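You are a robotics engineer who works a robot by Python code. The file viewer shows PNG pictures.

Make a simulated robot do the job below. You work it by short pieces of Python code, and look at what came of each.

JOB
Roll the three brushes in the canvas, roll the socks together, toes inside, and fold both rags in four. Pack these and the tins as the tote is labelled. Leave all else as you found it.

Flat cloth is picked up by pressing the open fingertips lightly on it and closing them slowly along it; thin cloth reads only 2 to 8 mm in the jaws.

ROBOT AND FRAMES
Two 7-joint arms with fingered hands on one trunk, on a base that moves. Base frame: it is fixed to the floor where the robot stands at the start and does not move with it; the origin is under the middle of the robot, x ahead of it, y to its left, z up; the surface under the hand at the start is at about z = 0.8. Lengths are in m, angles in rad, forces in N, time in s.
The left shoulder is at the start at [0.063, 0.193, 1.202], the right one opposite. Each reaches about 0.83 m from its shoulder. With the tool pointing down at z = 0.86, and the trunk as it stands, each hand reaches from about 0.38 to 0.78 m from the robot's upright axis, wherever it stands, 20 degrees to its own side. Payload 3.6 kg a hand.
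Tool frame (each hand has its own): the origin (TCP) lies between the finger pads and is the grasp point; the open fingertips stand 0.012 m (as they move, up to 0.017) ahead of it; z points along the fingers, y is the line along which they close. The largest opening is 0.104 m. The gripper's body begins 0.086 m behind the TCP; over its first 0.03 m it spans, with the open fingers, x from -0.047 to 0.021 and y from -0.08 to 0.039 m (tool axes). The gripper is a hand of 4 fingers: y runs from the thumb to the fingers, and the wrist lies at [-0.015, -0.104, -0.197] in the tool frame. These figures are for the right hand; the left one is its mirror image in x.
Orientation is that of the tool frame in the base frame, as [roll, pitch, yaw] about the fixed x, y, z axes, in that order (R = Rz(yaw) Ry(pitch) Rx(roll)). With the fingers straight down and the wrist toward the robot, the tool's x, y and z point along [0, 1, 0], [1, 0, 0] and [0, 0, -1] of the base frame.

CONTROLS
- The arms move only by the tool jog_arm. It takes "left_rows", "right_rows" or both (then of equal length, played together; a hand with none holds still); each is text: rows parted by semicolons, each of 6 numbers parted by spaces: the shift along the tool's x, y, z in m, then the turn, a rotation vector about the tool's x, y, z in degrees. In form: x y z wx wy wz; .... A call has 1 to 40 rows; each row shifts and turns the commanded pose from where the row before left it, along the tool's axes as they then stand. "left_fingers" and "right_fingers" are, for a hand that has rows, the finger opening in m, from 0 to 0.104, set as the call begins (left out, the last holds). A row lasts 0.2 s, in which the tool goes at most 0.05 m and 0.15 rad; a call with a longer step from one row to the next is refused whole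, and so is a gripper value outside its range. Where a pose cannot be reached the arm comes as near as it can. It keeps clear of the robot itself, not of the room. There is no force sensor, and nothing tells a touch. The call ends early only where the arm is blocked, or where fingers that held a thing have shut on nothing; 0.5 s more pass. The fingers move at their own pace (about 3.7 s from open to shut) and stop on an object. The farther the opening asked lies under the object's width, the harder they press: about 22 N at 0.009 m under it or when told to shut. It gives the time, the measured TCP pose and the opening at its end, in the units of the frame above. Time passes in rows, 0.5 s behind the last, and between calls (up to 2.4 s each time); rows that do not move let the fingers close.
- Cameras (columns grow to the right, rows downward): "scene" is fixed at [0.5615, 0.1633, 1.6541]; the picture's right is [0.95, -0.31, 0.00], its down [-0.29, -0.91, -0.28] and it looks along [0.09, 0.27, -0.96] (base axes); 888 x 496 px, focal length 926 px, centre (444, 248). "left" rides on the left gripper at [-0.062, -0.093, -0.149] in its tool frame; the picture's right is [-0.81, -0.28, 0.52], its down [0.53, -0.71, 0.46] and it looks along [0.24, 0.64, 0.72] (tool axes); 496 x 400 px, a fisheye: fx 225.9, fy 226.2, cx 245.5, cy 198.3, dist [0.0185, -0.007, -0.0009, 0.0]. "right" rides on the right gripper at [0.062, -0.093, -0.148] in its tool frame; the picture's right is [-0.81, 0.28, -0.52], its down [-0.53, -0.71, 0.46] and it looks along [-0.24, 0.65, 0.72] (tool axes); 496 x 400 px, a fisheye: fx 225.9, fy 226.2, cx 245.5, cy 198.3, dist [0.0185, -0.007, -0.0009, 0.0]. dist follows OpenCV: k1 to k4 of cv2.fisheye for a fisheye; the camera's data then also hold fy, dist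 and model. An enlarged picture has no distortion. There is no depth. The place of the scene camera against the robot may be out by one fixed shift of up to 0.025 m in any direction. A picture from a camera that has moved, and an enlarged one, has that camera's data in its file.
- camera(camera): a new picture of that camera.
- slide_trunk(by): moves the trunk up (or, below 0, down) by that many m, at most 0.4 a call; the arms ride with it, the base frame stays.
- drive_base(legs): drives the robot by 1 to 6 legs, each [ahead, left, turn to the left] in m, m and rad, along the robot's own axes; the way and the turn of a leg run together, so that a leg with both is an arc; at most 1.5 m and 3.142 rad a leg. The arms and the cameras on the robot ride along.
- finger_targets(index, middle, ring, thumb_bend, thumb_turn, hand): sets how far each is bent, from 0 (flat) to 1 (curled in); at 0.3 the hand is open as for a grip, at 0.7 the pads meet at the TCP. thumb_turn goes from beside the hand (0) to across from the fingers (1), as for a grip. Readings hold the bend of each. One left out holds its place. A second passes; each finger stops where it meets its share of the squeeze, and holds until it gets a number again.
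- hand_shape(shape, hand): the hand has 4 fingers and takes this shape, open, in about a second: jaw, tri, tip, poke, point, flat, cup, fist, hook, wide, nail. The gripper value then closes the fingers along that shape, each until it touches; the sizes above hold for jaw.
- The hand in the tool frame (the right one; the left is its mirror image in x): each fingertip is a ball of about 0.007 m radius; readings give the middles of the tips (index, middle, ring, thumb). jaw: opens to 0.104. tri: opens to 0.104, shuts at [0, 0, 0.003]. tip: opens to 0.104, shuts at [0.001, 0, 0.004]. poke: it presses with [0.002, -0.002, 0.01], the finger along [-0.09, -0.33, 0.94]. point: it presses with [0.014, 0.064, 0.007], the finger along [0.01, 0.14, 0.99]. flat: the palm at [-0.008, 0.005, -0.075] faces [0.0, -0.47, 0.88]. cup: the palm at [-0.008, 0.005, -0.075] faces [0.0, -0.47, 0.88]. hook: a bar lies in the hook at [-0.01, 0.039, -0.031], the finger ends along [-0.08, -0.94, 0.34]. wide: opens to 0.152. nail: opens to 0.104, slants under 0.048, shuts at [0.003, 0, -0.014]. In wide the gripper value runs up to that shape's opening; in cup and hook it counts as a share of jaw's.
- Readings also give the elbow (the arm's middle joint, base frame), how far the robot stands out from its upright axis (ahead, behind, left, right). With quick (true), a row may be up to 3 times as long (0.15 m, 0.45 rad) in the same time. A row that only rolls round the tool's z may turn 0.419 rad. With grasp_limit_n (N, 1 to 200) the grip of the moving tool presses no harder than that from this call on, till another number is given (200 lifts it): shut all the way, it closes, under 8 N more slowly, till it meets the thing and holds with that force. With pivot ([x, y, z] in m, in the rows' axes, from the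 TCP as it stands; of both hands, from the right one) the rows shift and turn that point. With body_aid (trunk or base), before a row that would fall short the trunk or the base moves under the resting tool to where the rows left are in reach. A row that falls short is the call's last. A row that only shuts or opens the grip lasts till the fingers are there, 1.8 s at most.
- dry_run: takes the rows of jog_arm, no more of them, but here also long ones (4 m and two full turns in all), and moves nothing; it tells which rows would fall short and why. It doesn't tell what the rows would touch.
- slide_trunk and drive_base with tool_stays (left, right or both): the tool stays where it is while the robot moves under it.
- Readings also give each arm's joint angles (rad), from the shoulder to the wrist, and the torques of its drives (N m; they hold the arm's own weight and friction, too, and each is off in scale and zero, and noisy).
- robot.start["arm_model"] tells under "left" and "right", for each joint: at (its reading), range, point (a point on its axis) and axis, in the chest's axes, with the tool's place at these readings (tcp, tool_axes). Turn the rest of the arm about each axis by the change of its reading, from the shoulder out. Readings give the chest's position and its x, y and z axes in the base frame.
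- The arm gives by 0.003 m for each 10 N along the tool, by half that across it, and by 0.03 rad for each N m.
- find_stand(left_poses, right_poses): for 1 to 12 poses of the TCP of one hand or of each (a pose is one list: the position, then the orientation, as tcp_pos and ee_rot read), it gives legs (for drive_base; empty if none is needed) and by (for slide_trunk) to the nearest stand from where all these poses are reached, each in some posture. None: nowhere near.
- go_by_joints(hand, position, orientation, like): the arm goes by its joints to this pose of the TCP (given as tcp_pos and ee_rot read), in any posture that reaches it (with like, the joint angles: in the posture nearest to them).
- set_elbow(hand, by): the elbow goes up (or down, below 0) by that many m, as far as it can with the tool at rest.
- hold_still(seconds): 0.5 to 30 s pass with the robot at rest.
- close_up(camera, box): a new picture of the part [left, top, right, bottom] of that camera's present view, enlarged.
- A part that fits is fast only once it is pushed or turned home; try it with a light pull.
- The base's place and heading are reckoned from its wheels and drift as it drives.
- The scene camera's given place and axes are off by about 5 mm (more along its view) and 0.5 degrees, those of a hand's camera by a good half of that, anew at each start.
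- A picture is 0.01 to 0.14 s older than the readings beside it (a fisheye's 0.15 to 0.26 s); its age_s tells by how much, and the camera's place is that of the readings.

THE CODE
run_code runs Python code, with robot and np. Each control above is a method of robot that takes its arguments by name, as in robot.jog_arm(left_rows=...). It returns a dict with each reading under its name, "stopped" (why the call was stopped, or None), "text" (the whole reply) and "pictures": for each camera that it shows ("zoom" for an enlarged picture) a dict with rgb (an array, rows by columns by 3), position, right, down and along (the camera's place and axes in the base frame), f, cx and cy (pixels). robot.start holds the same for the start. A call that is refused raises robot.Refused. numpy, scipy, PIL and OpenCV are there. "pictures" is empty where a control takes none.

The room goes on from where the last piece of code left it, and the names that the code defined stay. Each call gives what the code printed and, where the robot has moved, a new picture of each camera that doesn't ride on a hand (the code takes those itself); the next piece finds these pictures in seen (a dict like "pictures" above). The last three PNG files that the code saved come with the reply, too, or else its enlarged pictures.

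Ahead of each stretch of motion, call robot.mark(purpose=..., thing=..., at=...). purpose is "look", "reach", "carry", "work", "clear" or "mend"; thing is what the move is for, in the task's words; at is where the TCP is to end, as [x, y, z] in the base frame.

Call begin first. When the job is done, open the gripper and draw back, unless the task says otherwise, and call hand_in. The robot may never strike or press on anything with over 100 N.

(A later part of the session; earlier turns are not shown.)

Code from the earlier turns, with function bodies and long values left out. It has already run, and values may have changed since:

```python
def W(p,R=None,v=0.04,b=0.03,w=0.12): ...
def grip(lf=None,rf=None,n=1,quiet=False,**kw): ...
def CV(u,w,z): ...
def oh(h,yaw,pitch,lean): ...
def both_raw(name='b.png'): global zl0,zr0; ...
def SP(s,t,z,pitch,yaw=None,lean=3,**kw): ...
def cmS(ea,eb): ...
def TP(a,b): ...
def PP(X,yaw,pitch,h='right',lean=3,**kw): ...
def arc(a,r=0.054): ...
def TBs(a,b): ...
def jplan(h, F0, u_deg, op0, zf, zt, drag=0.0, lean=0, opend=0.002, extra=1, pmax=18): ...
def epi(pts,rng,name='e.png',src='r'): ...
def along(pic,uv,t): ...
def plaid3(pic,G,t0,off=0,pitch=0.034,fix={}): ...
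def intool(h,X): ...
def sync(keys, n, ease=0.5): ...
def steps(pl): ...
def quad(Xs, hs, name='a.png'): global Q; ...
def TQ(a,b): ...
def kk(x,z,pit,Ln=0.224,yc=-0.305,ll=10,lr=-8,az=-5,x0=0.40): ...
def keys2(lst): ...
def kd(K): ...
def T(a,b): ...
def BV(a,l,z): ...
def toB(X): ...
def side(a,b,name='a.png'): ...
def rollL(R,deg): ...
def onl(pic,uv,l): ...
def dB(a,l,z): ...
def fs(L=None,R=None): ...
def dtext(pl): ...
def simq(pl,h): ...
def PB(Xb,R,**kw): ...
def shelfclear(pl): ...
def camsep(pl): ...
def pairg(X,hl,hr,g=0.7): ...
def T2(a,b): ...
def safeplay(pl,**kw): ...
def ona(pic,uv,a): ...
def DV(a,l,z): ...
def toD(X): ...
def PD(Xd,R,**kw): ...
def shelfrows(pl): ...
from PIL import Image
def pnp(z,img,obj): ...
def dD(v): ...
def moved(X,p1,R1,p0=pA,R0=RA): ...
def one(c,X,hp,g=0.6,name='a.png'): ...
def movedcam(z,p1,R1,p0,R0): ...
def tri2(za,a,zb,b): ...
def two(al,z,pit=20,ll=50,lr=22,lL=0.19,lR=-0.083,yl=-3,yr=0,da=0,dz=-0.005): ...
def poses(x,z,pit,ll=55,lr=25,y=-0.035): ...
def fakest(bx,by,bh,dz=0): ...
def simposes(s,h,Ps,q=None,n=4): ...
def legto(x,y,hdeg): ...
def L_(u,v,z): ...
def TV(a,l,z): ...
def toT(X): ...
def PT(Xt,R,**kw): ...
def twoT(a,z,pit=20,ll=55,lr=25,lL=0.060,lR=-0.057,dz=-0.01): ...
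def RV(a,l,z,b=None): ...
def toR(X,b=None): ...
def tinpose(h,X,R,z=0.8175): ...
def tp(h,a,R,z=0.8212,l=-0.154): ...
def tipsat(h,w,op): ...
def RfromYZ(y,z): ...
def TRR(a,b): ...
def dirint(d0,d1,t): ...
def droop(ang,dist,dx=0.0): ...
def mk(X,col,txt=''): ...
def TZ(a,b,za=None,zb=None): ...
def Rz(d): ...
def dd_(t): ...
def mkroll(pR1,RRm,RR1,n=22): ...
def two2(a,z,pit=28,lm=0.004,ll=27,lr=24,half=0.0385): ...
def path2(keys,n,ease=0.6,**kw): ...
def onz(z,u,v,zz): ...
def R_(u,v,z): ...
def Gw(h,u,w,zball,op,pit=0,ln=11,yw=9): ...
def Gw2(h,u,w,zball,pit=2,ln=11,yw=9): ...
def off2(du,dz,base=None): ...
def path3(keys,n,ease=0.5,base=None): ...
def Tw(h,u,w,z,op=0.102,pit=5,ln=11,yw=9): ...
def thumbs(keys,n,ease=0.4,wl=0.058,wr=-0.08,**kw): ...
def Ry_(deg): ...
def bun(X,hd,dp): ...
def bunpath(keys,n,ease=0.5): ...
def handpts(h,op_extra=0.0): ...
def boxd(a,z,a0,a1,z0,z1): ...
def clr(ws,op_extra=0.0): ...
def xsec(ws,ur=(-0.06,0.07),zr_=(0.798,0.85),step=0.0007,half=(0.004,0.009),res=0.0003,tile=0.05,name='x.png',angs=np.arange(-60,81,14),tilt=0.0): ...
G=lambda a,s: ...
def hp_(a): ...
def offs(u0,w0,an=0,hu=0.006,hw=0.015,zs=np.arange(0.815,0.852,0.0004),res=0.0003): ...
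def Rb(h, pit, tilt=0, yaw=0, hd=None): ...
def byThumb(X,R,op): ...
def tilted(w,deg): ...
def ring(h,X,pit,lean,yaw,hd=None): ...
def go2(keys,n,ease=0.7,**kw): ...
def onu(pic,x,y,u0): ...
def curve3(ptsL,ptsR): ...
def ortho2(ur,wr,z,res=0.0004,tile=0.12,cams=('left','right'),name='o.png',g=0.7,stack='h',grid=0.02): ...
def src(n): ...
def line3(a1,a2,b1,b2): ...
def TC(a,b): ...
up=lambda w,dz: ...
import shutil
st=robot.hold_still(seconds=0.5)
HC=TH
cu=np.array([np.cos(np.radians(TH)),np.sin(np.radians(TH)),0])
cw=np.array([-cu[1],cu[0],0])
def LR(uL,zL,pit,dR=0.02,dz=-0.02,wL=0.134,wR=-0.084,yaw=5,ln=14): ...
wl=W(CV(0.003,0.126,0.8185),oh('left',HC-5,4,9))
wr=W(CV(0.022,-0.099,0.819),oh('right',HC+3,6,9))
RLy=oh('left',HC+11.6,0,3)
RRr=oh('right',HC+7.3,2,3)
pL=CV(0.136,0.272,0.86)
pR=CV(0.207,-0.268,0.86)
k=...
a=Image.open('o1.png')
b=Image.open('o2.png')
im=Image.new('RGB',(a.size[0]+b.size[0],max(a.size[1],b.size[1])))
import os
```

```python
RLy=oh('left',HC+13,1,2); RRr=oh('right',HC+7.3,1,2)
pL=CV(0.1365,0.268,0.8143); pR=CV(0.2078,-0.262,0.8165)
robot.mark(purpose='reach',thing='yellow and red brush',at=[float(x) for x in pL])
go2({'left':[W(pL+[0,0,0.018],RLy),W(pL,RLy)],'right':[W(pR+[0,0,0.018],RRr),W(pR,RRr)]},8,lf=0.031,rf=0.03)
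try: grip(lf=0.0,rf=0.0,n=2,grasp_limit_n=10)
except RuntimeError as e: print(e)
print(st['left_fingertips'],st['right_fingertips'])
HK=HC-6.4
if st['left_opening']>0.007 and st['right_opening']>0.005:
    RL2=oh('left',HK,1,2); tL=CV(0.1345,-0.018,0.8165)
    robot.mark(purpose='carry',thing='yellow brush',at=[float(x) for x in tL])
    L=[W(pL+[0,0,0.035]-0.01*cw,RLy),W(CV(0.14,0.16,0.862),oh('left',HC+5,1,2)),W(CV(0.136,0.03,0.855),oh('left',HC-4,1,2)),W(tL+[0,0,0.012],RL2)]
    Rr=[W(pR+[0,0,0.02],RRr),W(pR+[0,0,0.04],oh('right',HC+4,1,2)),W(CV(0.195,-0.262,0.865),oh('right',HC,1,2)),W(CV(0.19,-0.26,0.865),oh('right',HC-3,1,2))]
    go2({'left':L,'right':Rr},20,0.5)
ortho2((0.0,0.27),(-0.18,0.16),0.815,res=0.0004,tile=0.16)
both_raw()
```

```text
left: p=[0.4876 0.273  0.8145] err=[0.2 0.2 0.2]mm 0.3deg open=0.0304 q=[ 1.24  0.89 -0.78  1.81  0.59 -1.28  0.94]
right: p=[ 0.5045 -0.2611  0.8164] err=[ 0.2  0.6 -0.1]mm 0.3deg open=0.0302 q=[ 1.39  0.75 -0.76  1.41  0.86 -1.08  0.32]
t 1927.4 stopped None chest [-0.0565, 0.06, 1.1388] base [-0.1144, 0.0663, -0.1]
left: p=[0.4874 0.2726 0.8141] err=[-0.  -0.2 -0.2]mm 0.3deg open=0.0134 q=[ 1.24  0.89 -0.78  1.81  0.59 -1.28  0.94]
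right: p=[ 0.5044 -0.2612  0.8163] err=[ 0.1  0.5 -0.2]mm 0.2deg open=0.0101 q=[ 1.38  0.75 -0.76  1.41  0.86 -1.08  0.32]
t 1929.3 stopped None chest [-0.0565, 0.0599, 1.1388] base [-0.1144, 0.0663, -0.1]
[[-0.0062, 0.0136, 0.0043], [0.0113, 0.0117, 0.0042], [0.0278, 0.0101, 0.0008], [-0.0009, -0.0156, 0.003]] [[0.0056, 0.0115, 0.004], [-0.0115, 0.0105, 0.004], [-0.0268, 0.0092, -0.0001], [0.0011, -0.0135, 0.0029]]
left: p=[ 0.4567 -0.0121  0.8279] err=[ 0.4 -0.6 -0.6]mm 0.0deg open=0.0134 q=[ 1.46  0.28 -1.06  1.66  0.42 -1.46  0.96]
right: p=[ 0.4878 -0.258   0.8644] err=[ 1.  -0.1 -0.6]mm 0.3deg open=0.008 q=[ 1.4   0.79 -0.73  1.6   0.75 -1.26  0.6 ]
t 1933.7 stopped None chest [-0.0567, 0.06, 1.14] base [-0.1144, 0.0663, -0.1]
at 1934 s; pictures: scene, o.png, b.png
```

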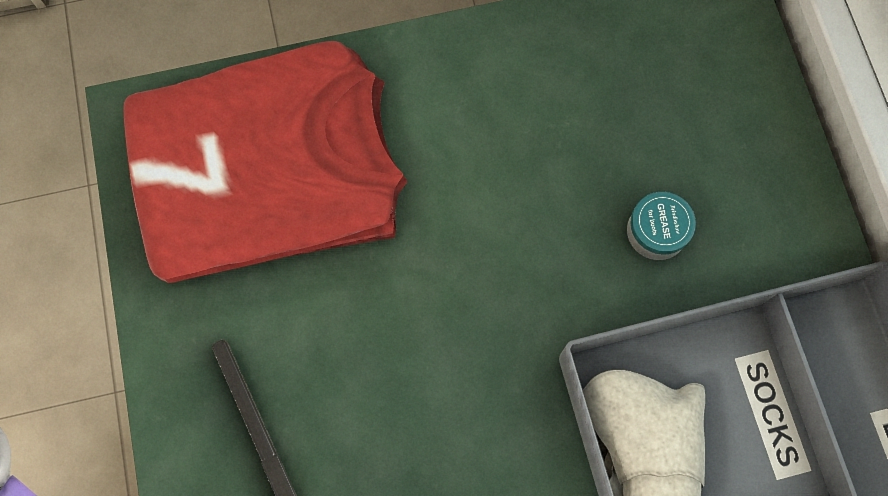

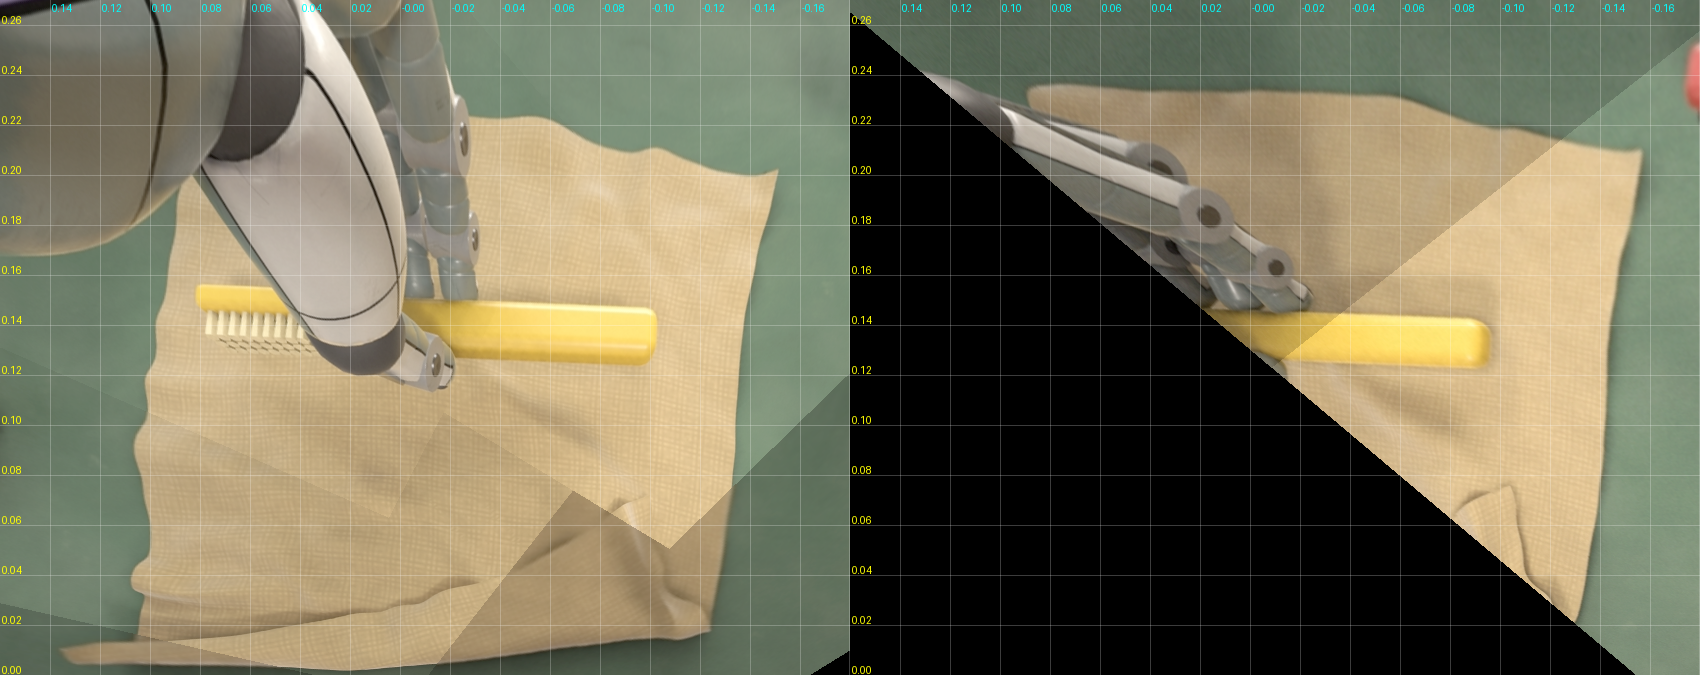

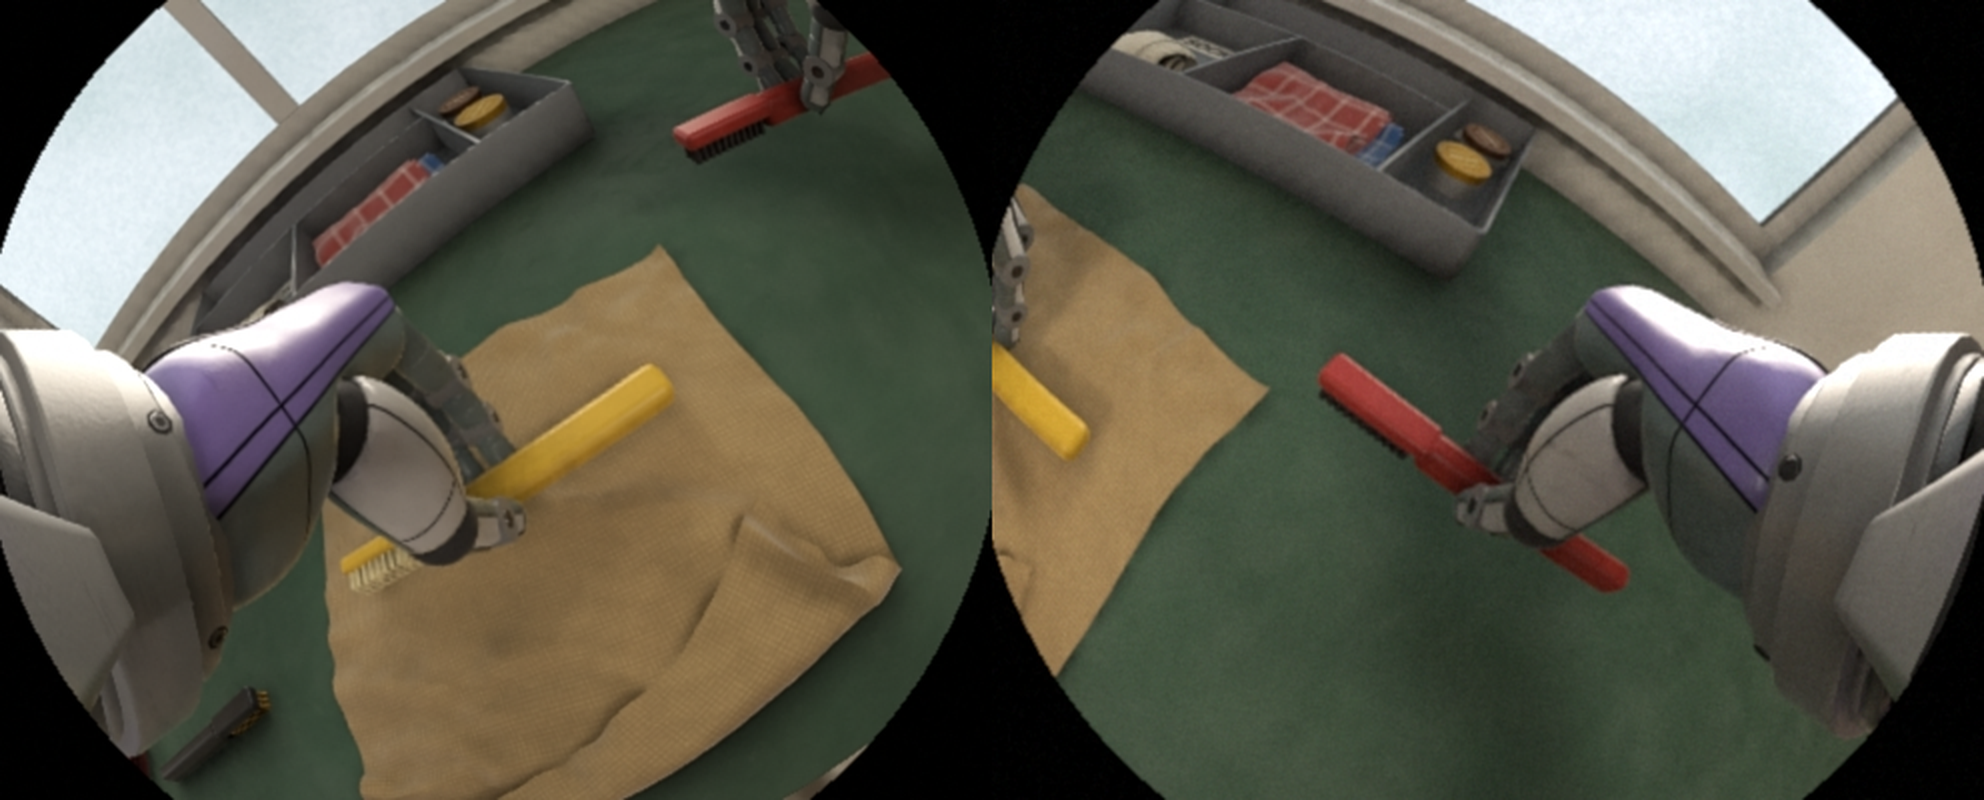

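```python
RL2=oh('left',HC-9,1,2); tL=CV(0.1335,-0.018,0.8168)
robot.mark(purpose='carry',thing='yellow brush',at=[float(x) for x in tL])
go2({'left':[W(tL,RL2)]},4)
robot.mark(purpose='clear',thing='yellow brush',at=[float(x) for x in tL+[0,0,0.04]])
try: grip(lf=0.032,n=1,quiet=True)
except RuntimeError as e: print(e)
RLb=oh('left',HC+12.5,1,2); pB=CV(0.0905,0.266,0.8165)
RR2=oh('right',HK,1,2); tR=CV(0.170,-0.0135,0.8188)
L=[W(tL+[0,0,0.035],RL2),W(CV(0.125,0.07,0.868),oh('left',HC-3,1,2)),W(CV(0.105,0.18,0.868),oh('left',HC+5,1,2)),W(pB+[0,0,0.04]-0.01*cw,RLb),W(pB+[0,0,0.015],RLb)]
Rr=[W(CV(0.188,-0.25,0.865),oh('right',HC-4,1,2)),W(CV(0.18,-0.185,0.865),oh('right',HC-5,1,2)),W(CV(0.175,-0.095,0.862),RR2),W(tR+[0,0,0.032]-0.008*cw,RR2),W(tR+[0,0,0.012],RR2)]
k={'left':L,'right':Rr}; print(camsep(sync(k,22,0.4)))
robot.mark(purpose='carry',thing='red brush',at=[float(x) for x in tR])
go2(k,22,0.4,lf=0.03)
ortho2((0.05,0.27),(-0.18,0.16),0.812,res=0.0004,tile=0.16)
both_raw()
```

```text
left: p=[ 0.4557 -0.0118  0.8162] err=[ 0.4 -0.4 -0.6]mm 0.1deg open=0.0134 q=[ 1.44  0.3  -1.07  1.65  0.43 -1.41  0.92]
right: p=[ 0.4871 -0.2573  0.8644] err=[ 0.3  0.6 -0.6]mm 0.3deg open=0.0084 q=[ 1.4   0.79 -0.73  1.61  0.74 -1.27  0.61]
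t 1935.0 stopped None chest [-0.0567, 0.0599, 1.14] base [-0.1144, 0.0663, -0.1]
0.14112086775568633
left: p=[0.4412 0.2753 0.8309] err=[-0.2 -0.2 -0.6]mm 0.3deg open=0.0296 q=[ 1.18  1.01 -0.76  2.02  0.6  -1.33  1.04]
right: p=[ 0.4926 -0.0109  0.8301] err=[ 0.6 -0.3 -0.7]mm 0.2deg open=0.0082 q=[ 1.47  0.26 -0.99  1.55  0.34 -1.52  1.05]
t 1941.1 stopped None chest [-0.0565, 0.06, 1.1392] base [-0.1144, 0.0663, -0.1]
at 1941 s; pictures: scene, o.png, b.png
```

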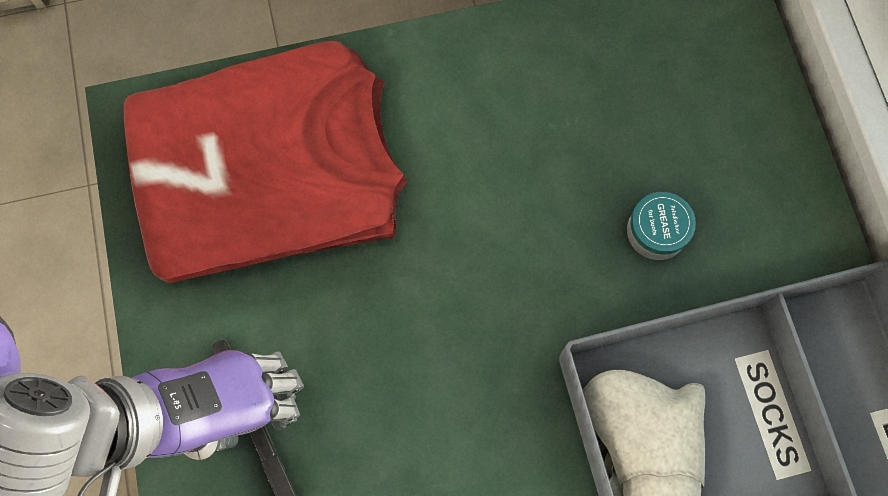

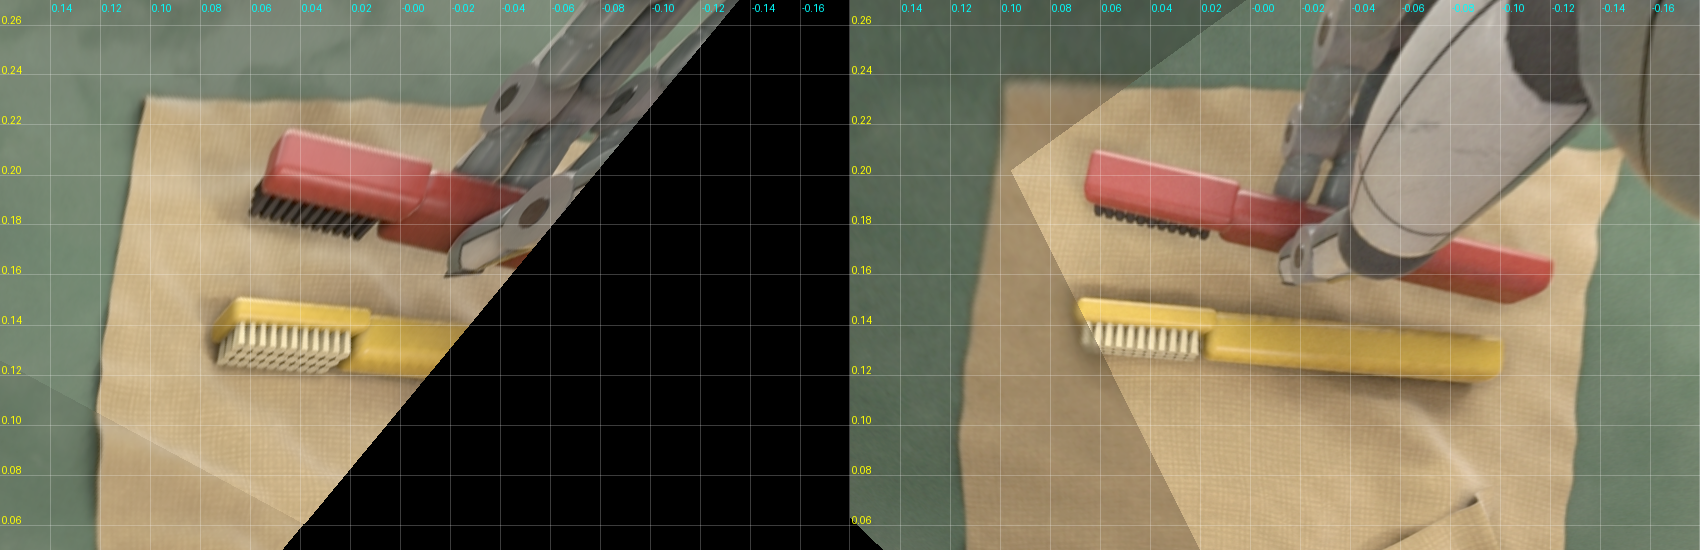

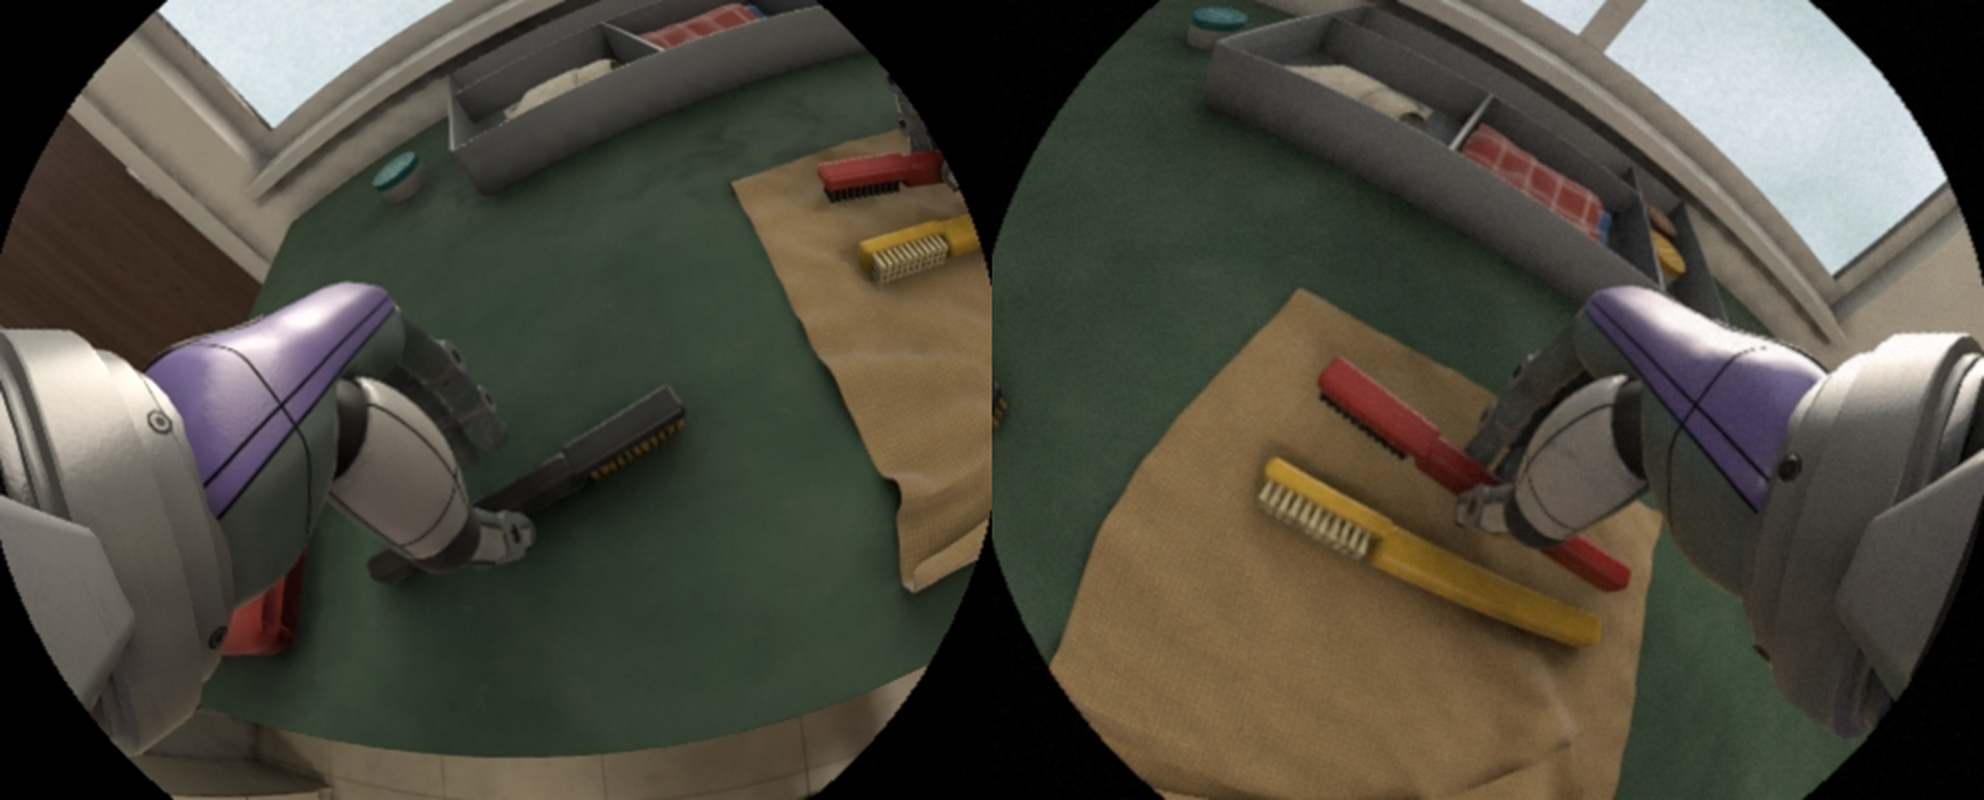

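```python
RR2=oh('right',HC+2,1,2); tR=CV(0.1705,-0.0135,0.8188)
robot.mark(purpose='carry',thing='red brush',at=[float(x) for x in tR])
go2({'left':[W(pB+[0,0,0.007],RLb),W(pB,RLb)],'right':[W(tR+[0,0,0.007],oh('right',HC+0.5,1,2)),W(tR,RR2)]},6)
robot.mark(purpose='reach',thing='black brush',at=[float(x) for x in pB])
try: grip(lf=0.0,rf=0.021,n=2,grasp_limit_n=10)
except RuntimeError as e: print(e)
print(st['left_fingertips'])
if st['left_opening']>0.005:
    RL3=oh('left',HC-6,1,2); tB=CV(0.098,-0.014,0.8188)
    L=[W(pB+[0,0,0.03],RLb),W(CV(0.092,0.22,0.862),oh('left',HC+8,1,2)),W(CV(0.095,0.12,0.864),oh('left',HC+1,1,2)),W(CV(0.097,0.025,0.858),oh('left',HC-5,1,2)),W(tB+[0,0,0.016],RL3)]
    Rr=[W(tR+[0,0,0.035],RR2),W(CV(0.175,-0.09,0.868),oh('right',HC,2,5)),W(CV(0.185,-0.17,0.872),oh('right',HC-3,3,8)),W(CV(0.195,-0.21,0.872),oh('right',HC-4,3,8)),W(CV(0.20,-0.22,0.872),oh('right',HC-4,3,8))]
    k={'left':L,'right':Rr}; print(camsep(sync(k,22,0.4)))
    robot.mark(purpose='carry',thing='black brush',at=[float(x) for x in tB])
    go2(k,22,0.4)
ortho2((0.03,0.25),(-0.18,0.16),0.82,res=0.0004,tile=0.16)
both_raw()
```

```text
left: p=[0.4411 0.2752 0.8161] err=[-0.3 -0.3 -0.4]mm 0.3deg open=0.0296 q=[ 1.15  1.   -0.77  2.    0.57 -1.3   1.04]
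right: p=[ 0.4926 -0.0105  0.8183] err=[ 0.1  0.2 -0.5]mm 0.2deg open=0.0088 q=[ 1.44  0.3  -0.99  1.55  0.4  -1.41  0.92]
t 1942.7 stopped None chest [-0.0566, 0.0599, 1.1392] base [-0.1144, 0.0663, -0.1]
left: p=[0.4409 0.2751 0.8166] err=[-0.5 -0.4  0.1]mm 0.3deg open=0.0067 q=[ 1.15  1.   -0.77  2.01  0.57 -1.3   1.04]
right: p=[ 0.4925 -0.0106  0.8186] err=[-0.   0.1 -0.2]mm 0.1deg open=0.0218 q=[ 1.44  0.3  -0.99  1.55  0.4  -1.41  0.92]
t 1944.4 stopped None chest [-0.0567, 0.0599, 1.1392] base [-0.1144, 0.0663, -0.1]
[[-0.0061, 0.0113, 0.0051], [0.0112, 0.0116, 0.0027], [0.0278, 0.0093, 0.0008], [-0.0009, -0.0122, 0.0024]]
0.15806060837088534
left: p=[ 0.4204 -0.004   0.8341] err=[ 0.  -0.2 -0.7]mm 0.3deg open=0.0063 q=[ 1.42  0.32 -1.07  1.83  0.39 -1.57  1.03]
right: p=[ 0.5007 -0.2192  0.872 ] err=[-0.1 -0.1  0. ]mm 0.2deg open=0.0218 q=[ 1.4   0.73 -0.72  1.61  0.73 -1.25  0.7 ]
t 1949.2 stopped None chest [-0.0568, 0.0599, 1.1401] base [-0.1144, 0.0663, -0.1]
at 1949 s; pictures: scene, o.png, b.png
```

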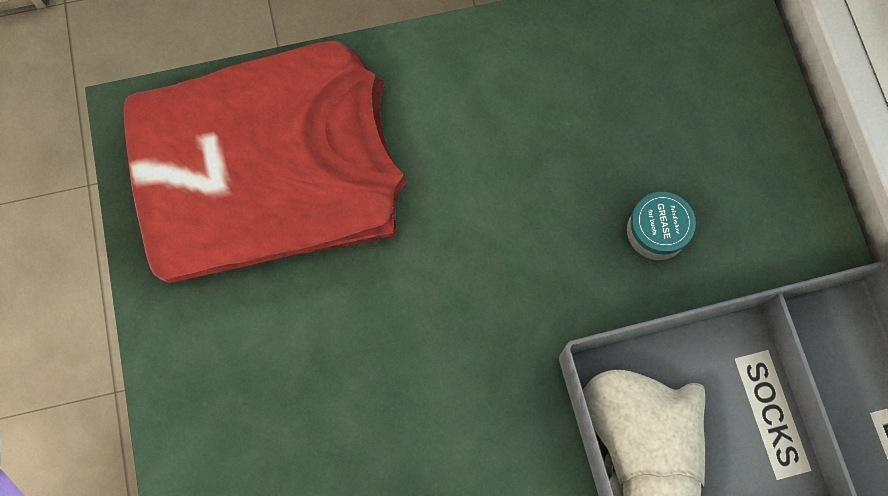

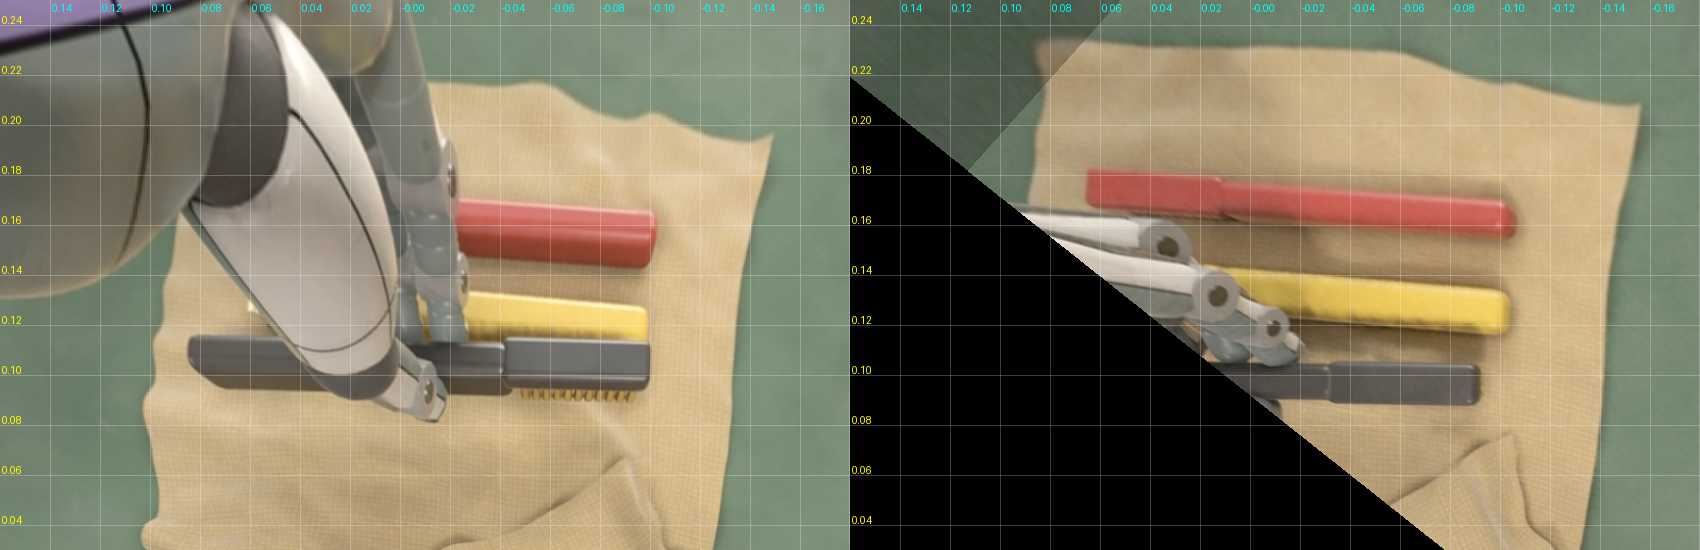

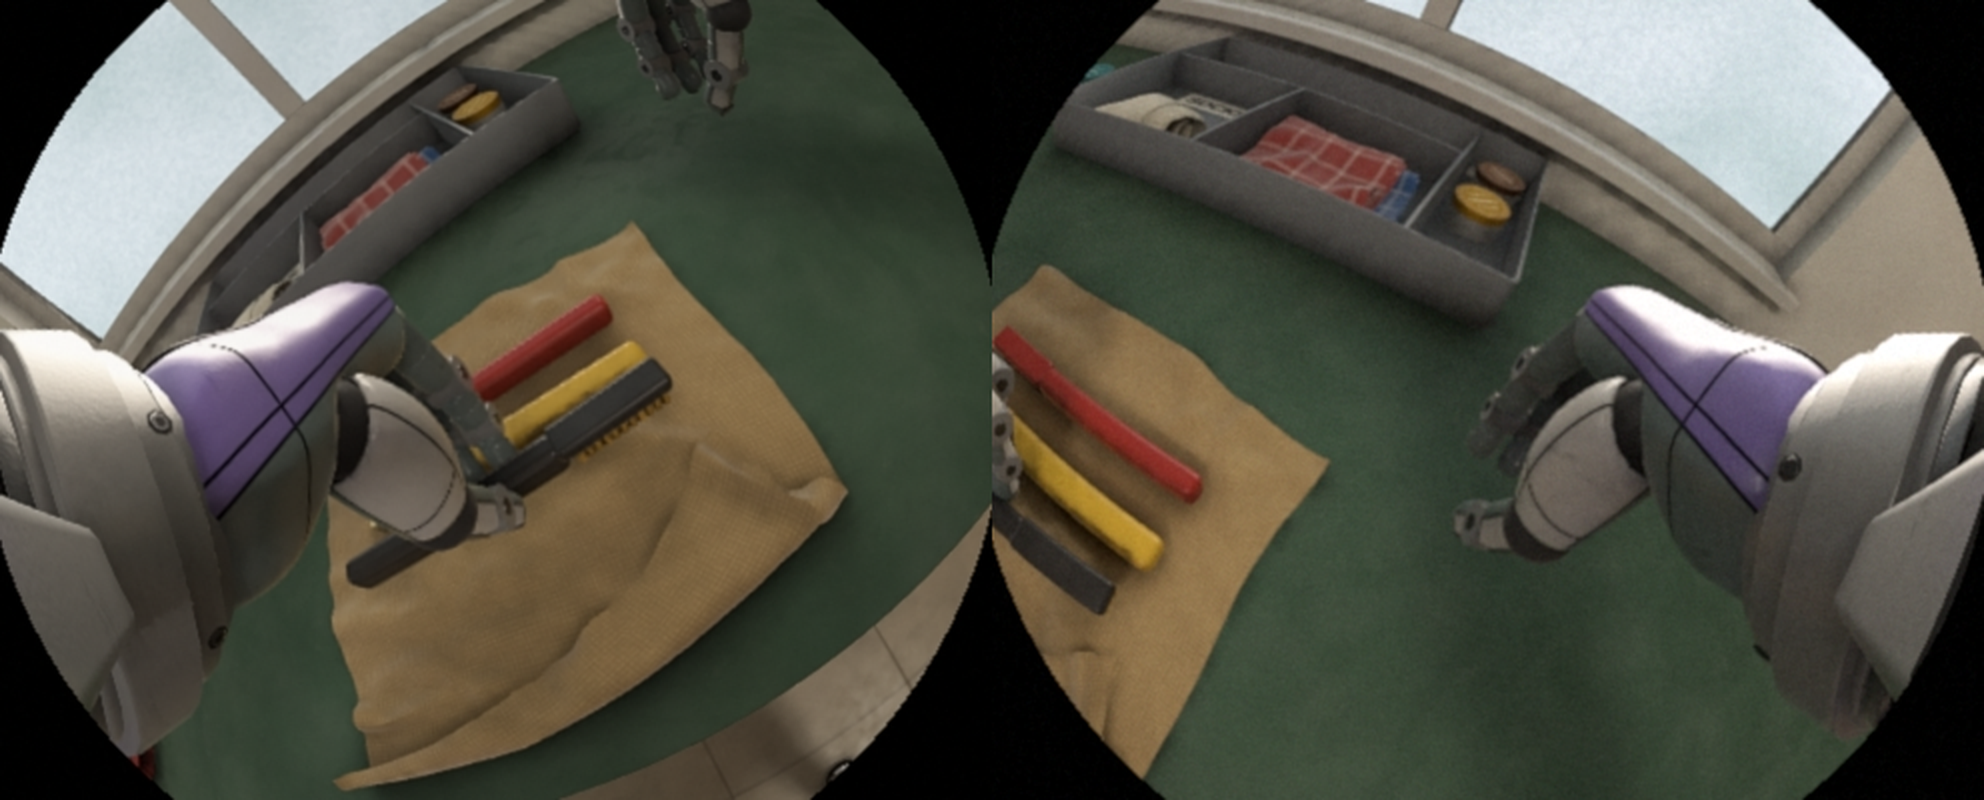

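```python
RL3=oh('left',HC-10.2,2,2); tB=CV(0.1128,-0.0135,0.8278)
robot.mark(purpose='carry',thing='black brush',at=[float(x) for x in tB])
go2({'left':[W(tB+[0,0,0.003]-0.003*cu,RL3),W(tB,RL3)]},6)
robot.mark(purpose='clear',thing='black brush',at=[float(x) for x in CV(0.2,0.16,0.87)])
try: grip(lf=0.019,n=2,quiet=True)
except RuntimeError as e: print(e)
RR2=oh('right',HC-3,1,2); pR=CV(0.1695,-0.0135,0.8188)
L=[W(tB+[0,0,0.03],RL3),W(CV(0.135,0.07,0.872),oh('left',HC-8,2,5)),W(CV(0.17,0.16,0.875),oh('left',HC-7,3,8)),W(CV(0.19,0.19,0.875),oh('left',HC-7,3,8))]
Rr=[W(CV(0.198,-0.21,0.872),oh('right',HC-4,3,8)),W(CV(0.185,-0.14,0.87),oh('right',HC-4,2,6)),W(CV(0.172,-0.045,0.86),RR2),W(pR+[0,0,0.018],RR2)]
k={'left':L,'right':Rr}; print(camsep(sync(k,18,0.4)))
robot.mark(purpose='reach',thing='red brush',at=[float(x) for x in pR])
go2(k,18,0.4,lf=0.03)
ortho2((0.05,0.27),(-0.18,0.16),0.82,res=0.0004,tile=0.16)
pairg(CV(0.14,-0.01,0.815),70,110,0.6)
```

```text
left: p=[ 0.4356 -0.0052  0.8274] err=[ 0.5 -0.4 -0.4]mm 0.2deg open=0.0065 q=[ 1.44  0.35 -1.09  1.78  0.43 -1.45  0.96]
right: p=[ 0.5006 -0.2193  0.8722] err=[-0.2 -0.2  0.2]mm 0.2deg open=0.0218 q=[ 1.4   0.73 -0.72  1.61  0.73 -1.25  0.7 ]
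t 1950.7 stopped None chest [-0.0567, 0.0599, 1.1393] base [-0.1144, 0.0663, -0.1]
0.11690690583321506
left: p=[0.5333 0.1903 0.8743] err=[ 0.6  0.5 -0.7]mm 0.2deg open=0.0292 q=[ 1.44  0.73 -0.78  1.62  0.86 -1.19  0.55]
right: p=[ 0.4918 -0.0105  0.8363] err=[ 0.3  0.1 -0.5]mm 0.1deg open=0.0218 q=[ 1.48  0.28 -1.    1.57  0.38 -1.5   1.01]
t 1956.4 stopped None chest [-0.0566, 0.06, 1.1392] base [-0.1144, 0.0663, -0.1]
right pic starts at col 992 (992, 992, 3) (992, 992, 3)
at 1956 s; pictures: scene, o.png, a.png
```

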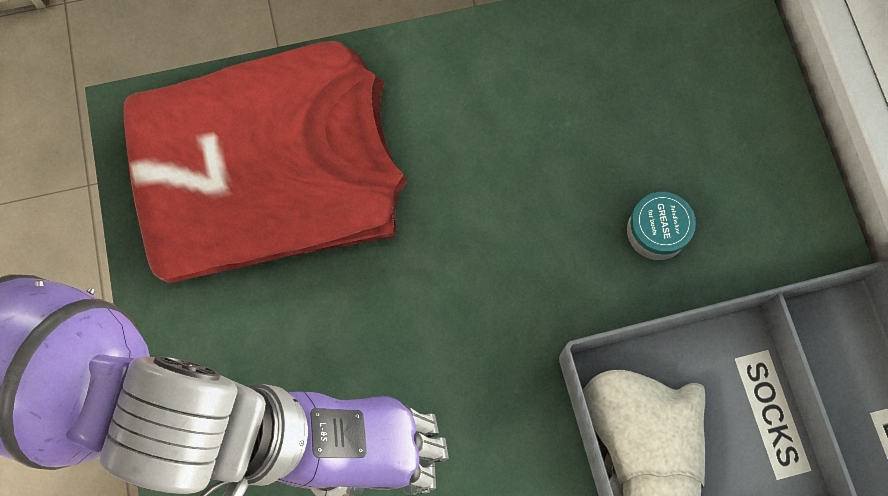

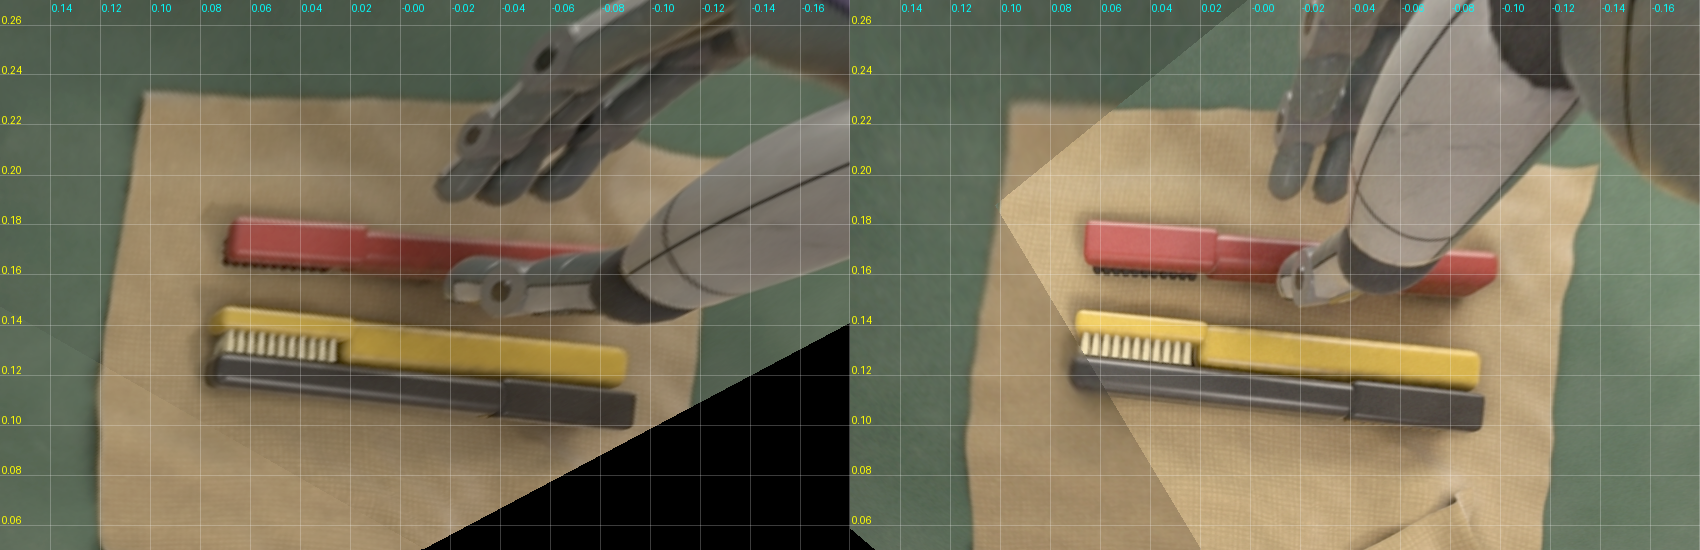

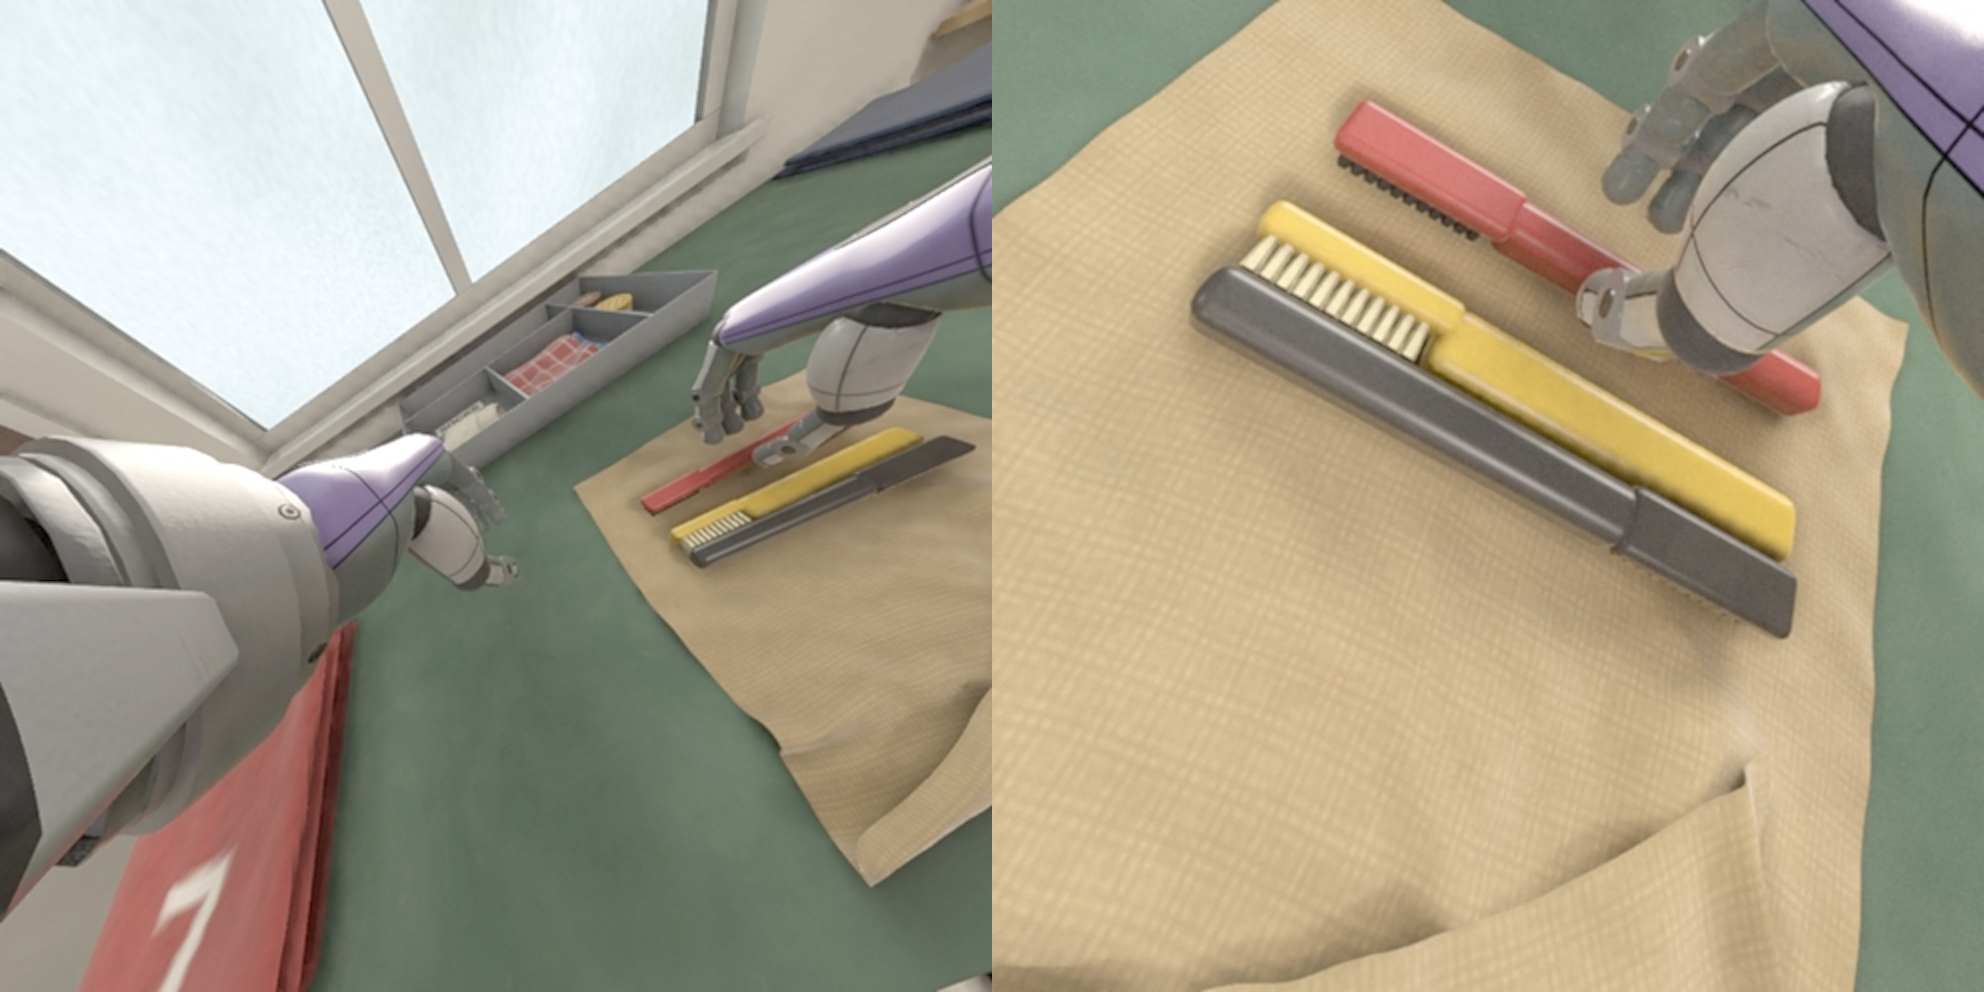

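```python
RR2=oh('right',HC+1.5,1,2); pR=CV(0.1695,-0.0135,0.8188)
robot.mark(purpose='reach',thing='red brush',at=[float(x) for x in pR])
go2({'right':[W(pR+[0,0,0.008],oh('right',HC,1,2)),W(pR,RR2)]},5)
try: grip(rf=0.0,n=1,grasp_limit_n=8,quiet=True)
except RuntimeError as e: print(e)
print(st['right_opening'],st['right_fingertips'])
RR3=oh('right',HC+0.0,-1,2); tR=CV(0.1512,-0.0105,0.8272)
robot.mark(purpose='carry',thing='red brush',at=[float(x) for x in tR])
go2({'right':[W(pR+[0,0,0.009]-0.002*cu,RR2),W(tR+[0,0,0.001]+0.006*cu,RR3),W(tR,RR3)]},8)
ortho2((0.05,0.27),(-0.18,0.16),0.826,res=0.0004,tile=0.16)
```

```text
left: p=[0.533  0.19   0.8741] err=[ 0.3  0.2 -0.9]mm 0.2deg open=0.0292 q=[ 1.44  0.73 -0.78  1.62  0.85 -1.19  0.55]
right: p=[ 0.4913 -0.0107  0.8189] err=[-0.2 -0.1  0.1]mm 0.3deg open=0.0218 q=[ 1.46  0.3  -1.01  1.56  0.4  -1.42  0.95]
t 1957.7 stopped None chest [-0.0566, 0.06, 1.1392] base [-0.1144, 0.0663, -0.1]
0.0101 [[0.0056, 0.0107, 0.0031], [-0.011, 0.0103, 0.0028], [-0.0271, 0.0067, 0.0], [-0.0002, -0.0141, 0.0031]]
left: p=[0.5331 0.1901 0.8741] err=[ 0.4  0.3 -0.9]mm 0.2deg open=0.0292 q=[ 1.44  0.73 -0.78  1.62  0.85 -1.19  0.55]
right: p=[ 0.4735 -0.0056  0.8269] err=[-0.1  0.1 -0.3]mm 0.2deg open=0.0097 q=[ 1.45  0.3  -1.    1.62  0.42 -1.5   0.98]
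t 1961.2 stopped None chest [-0.0566, 0.0599, 1.1392] base [-0.1144, 0.0663, -0.1]
at 1961 s; pictures: scene, o.png
```

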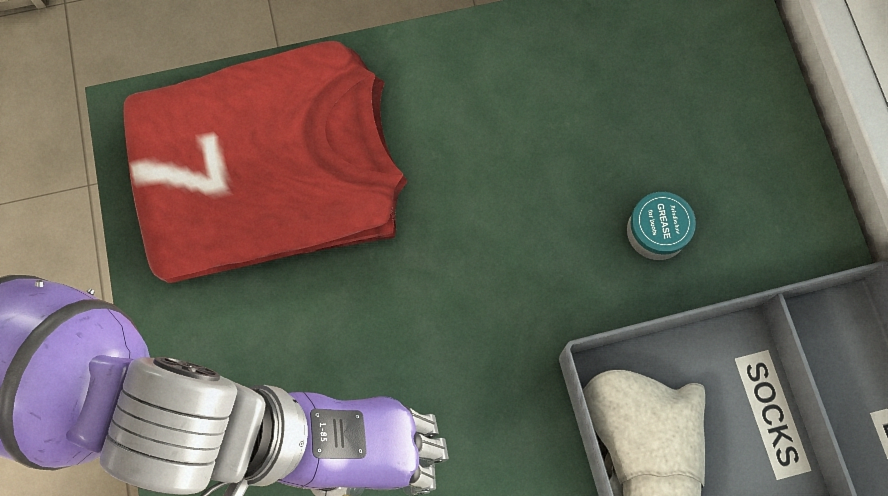

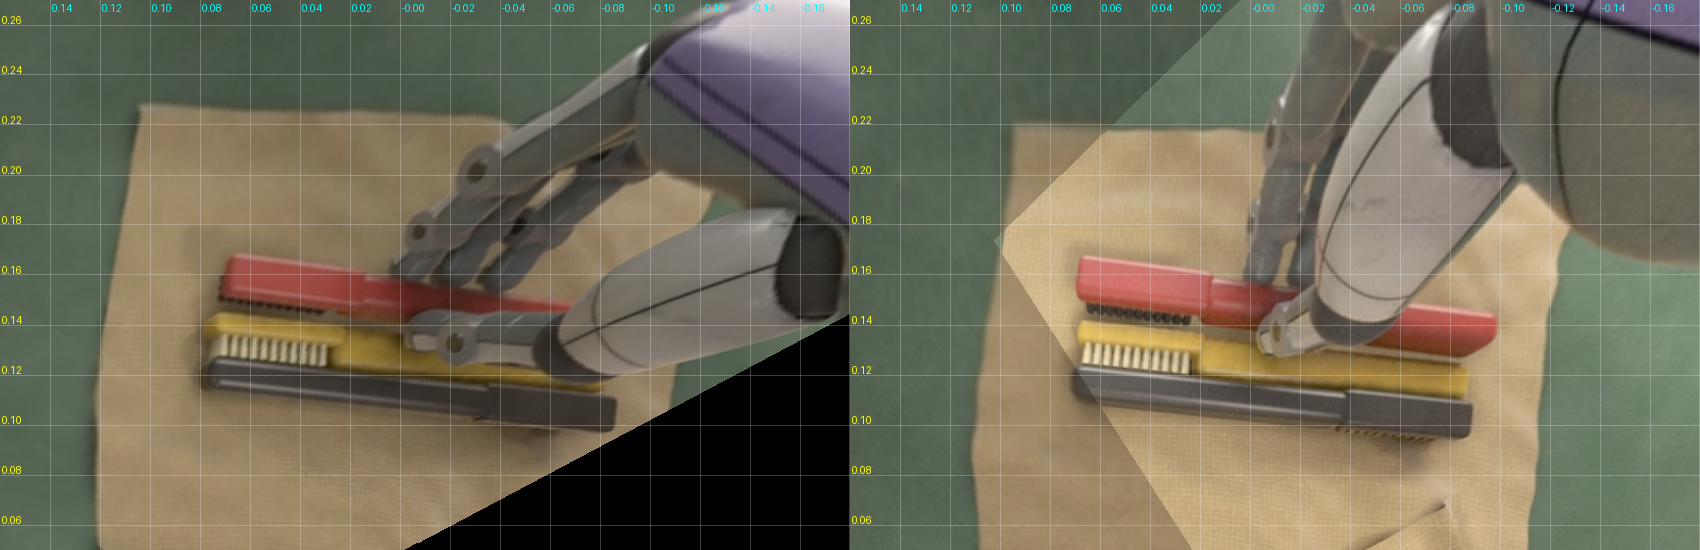

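```python
robot.mark(purpose='clear',thing='red brush',at=[float(x) for x in tR+[0,0,0.03]])
try: grip(rf=0.02,n=2,quiet=True)
except RuntimeError as e: print(e)
RLf=oh('left',HC-5,1.5,3); RRf=oh('right',HC-7,1.5,3)
pLf=CV(0.229,0.083,0.812); pRf=CV(0.204,-0.127,0.812)
L=[W(CV(0.20,0.18,0.873),oh('left',HC-7,3,7)),W(CV(0.22,0.13,0.865),oh('left',HC-6,2,5)),W(pLf+[0,0,0.03],RLf)]
Rr=[W(tR+[0,0,0.028],RR3),W(CV(0.18,-0.085,0.862),oh('right',HC-4,1,3)),W(pRf+[0,0,0.03],RRf)]
k={'left':L,'right':Rr}; print(camsep(sync(k,13,0.5)))
robot.mark(purpose='reach',thing='canvas far edge',at=[float(x) for x in pLf])
go2(k,13,0.5,lf=0.021)
ortho2((0.05,0.28),(-0.18,0.16),0.803,res=0.0004,tile=0.16)
pairg(CV(0.17,-0.015,0.81),100,100,0.6)
```

```text
0.09985619767748302
left: p=[0.5614 0.0797 0.8414] err=[ 0.8  0.3 -0.6]mm 0.3deg open=0.0216 q=[ 1.55  0.39 -0.94  1.35  0.61 -1.23  0.68]
right: p=[ 0.5148 -0.1279  0.8419] err=[ 0.5 -0.9 -0.1]mm 0.1deg open=0.0212 q=[ 1.46  0.49 -0.87  1.55  0.48 -1.38  0.88]
t 1966.0 stopped None chest [-0.0567, 0.06, 1.1395] base [-0.1144, 0.0663, -0.1]
right pic starts at col 992 (992, 992, 3) (992, 992, 3)
at 1966 s; pictures: scene, o.png, a.png
```

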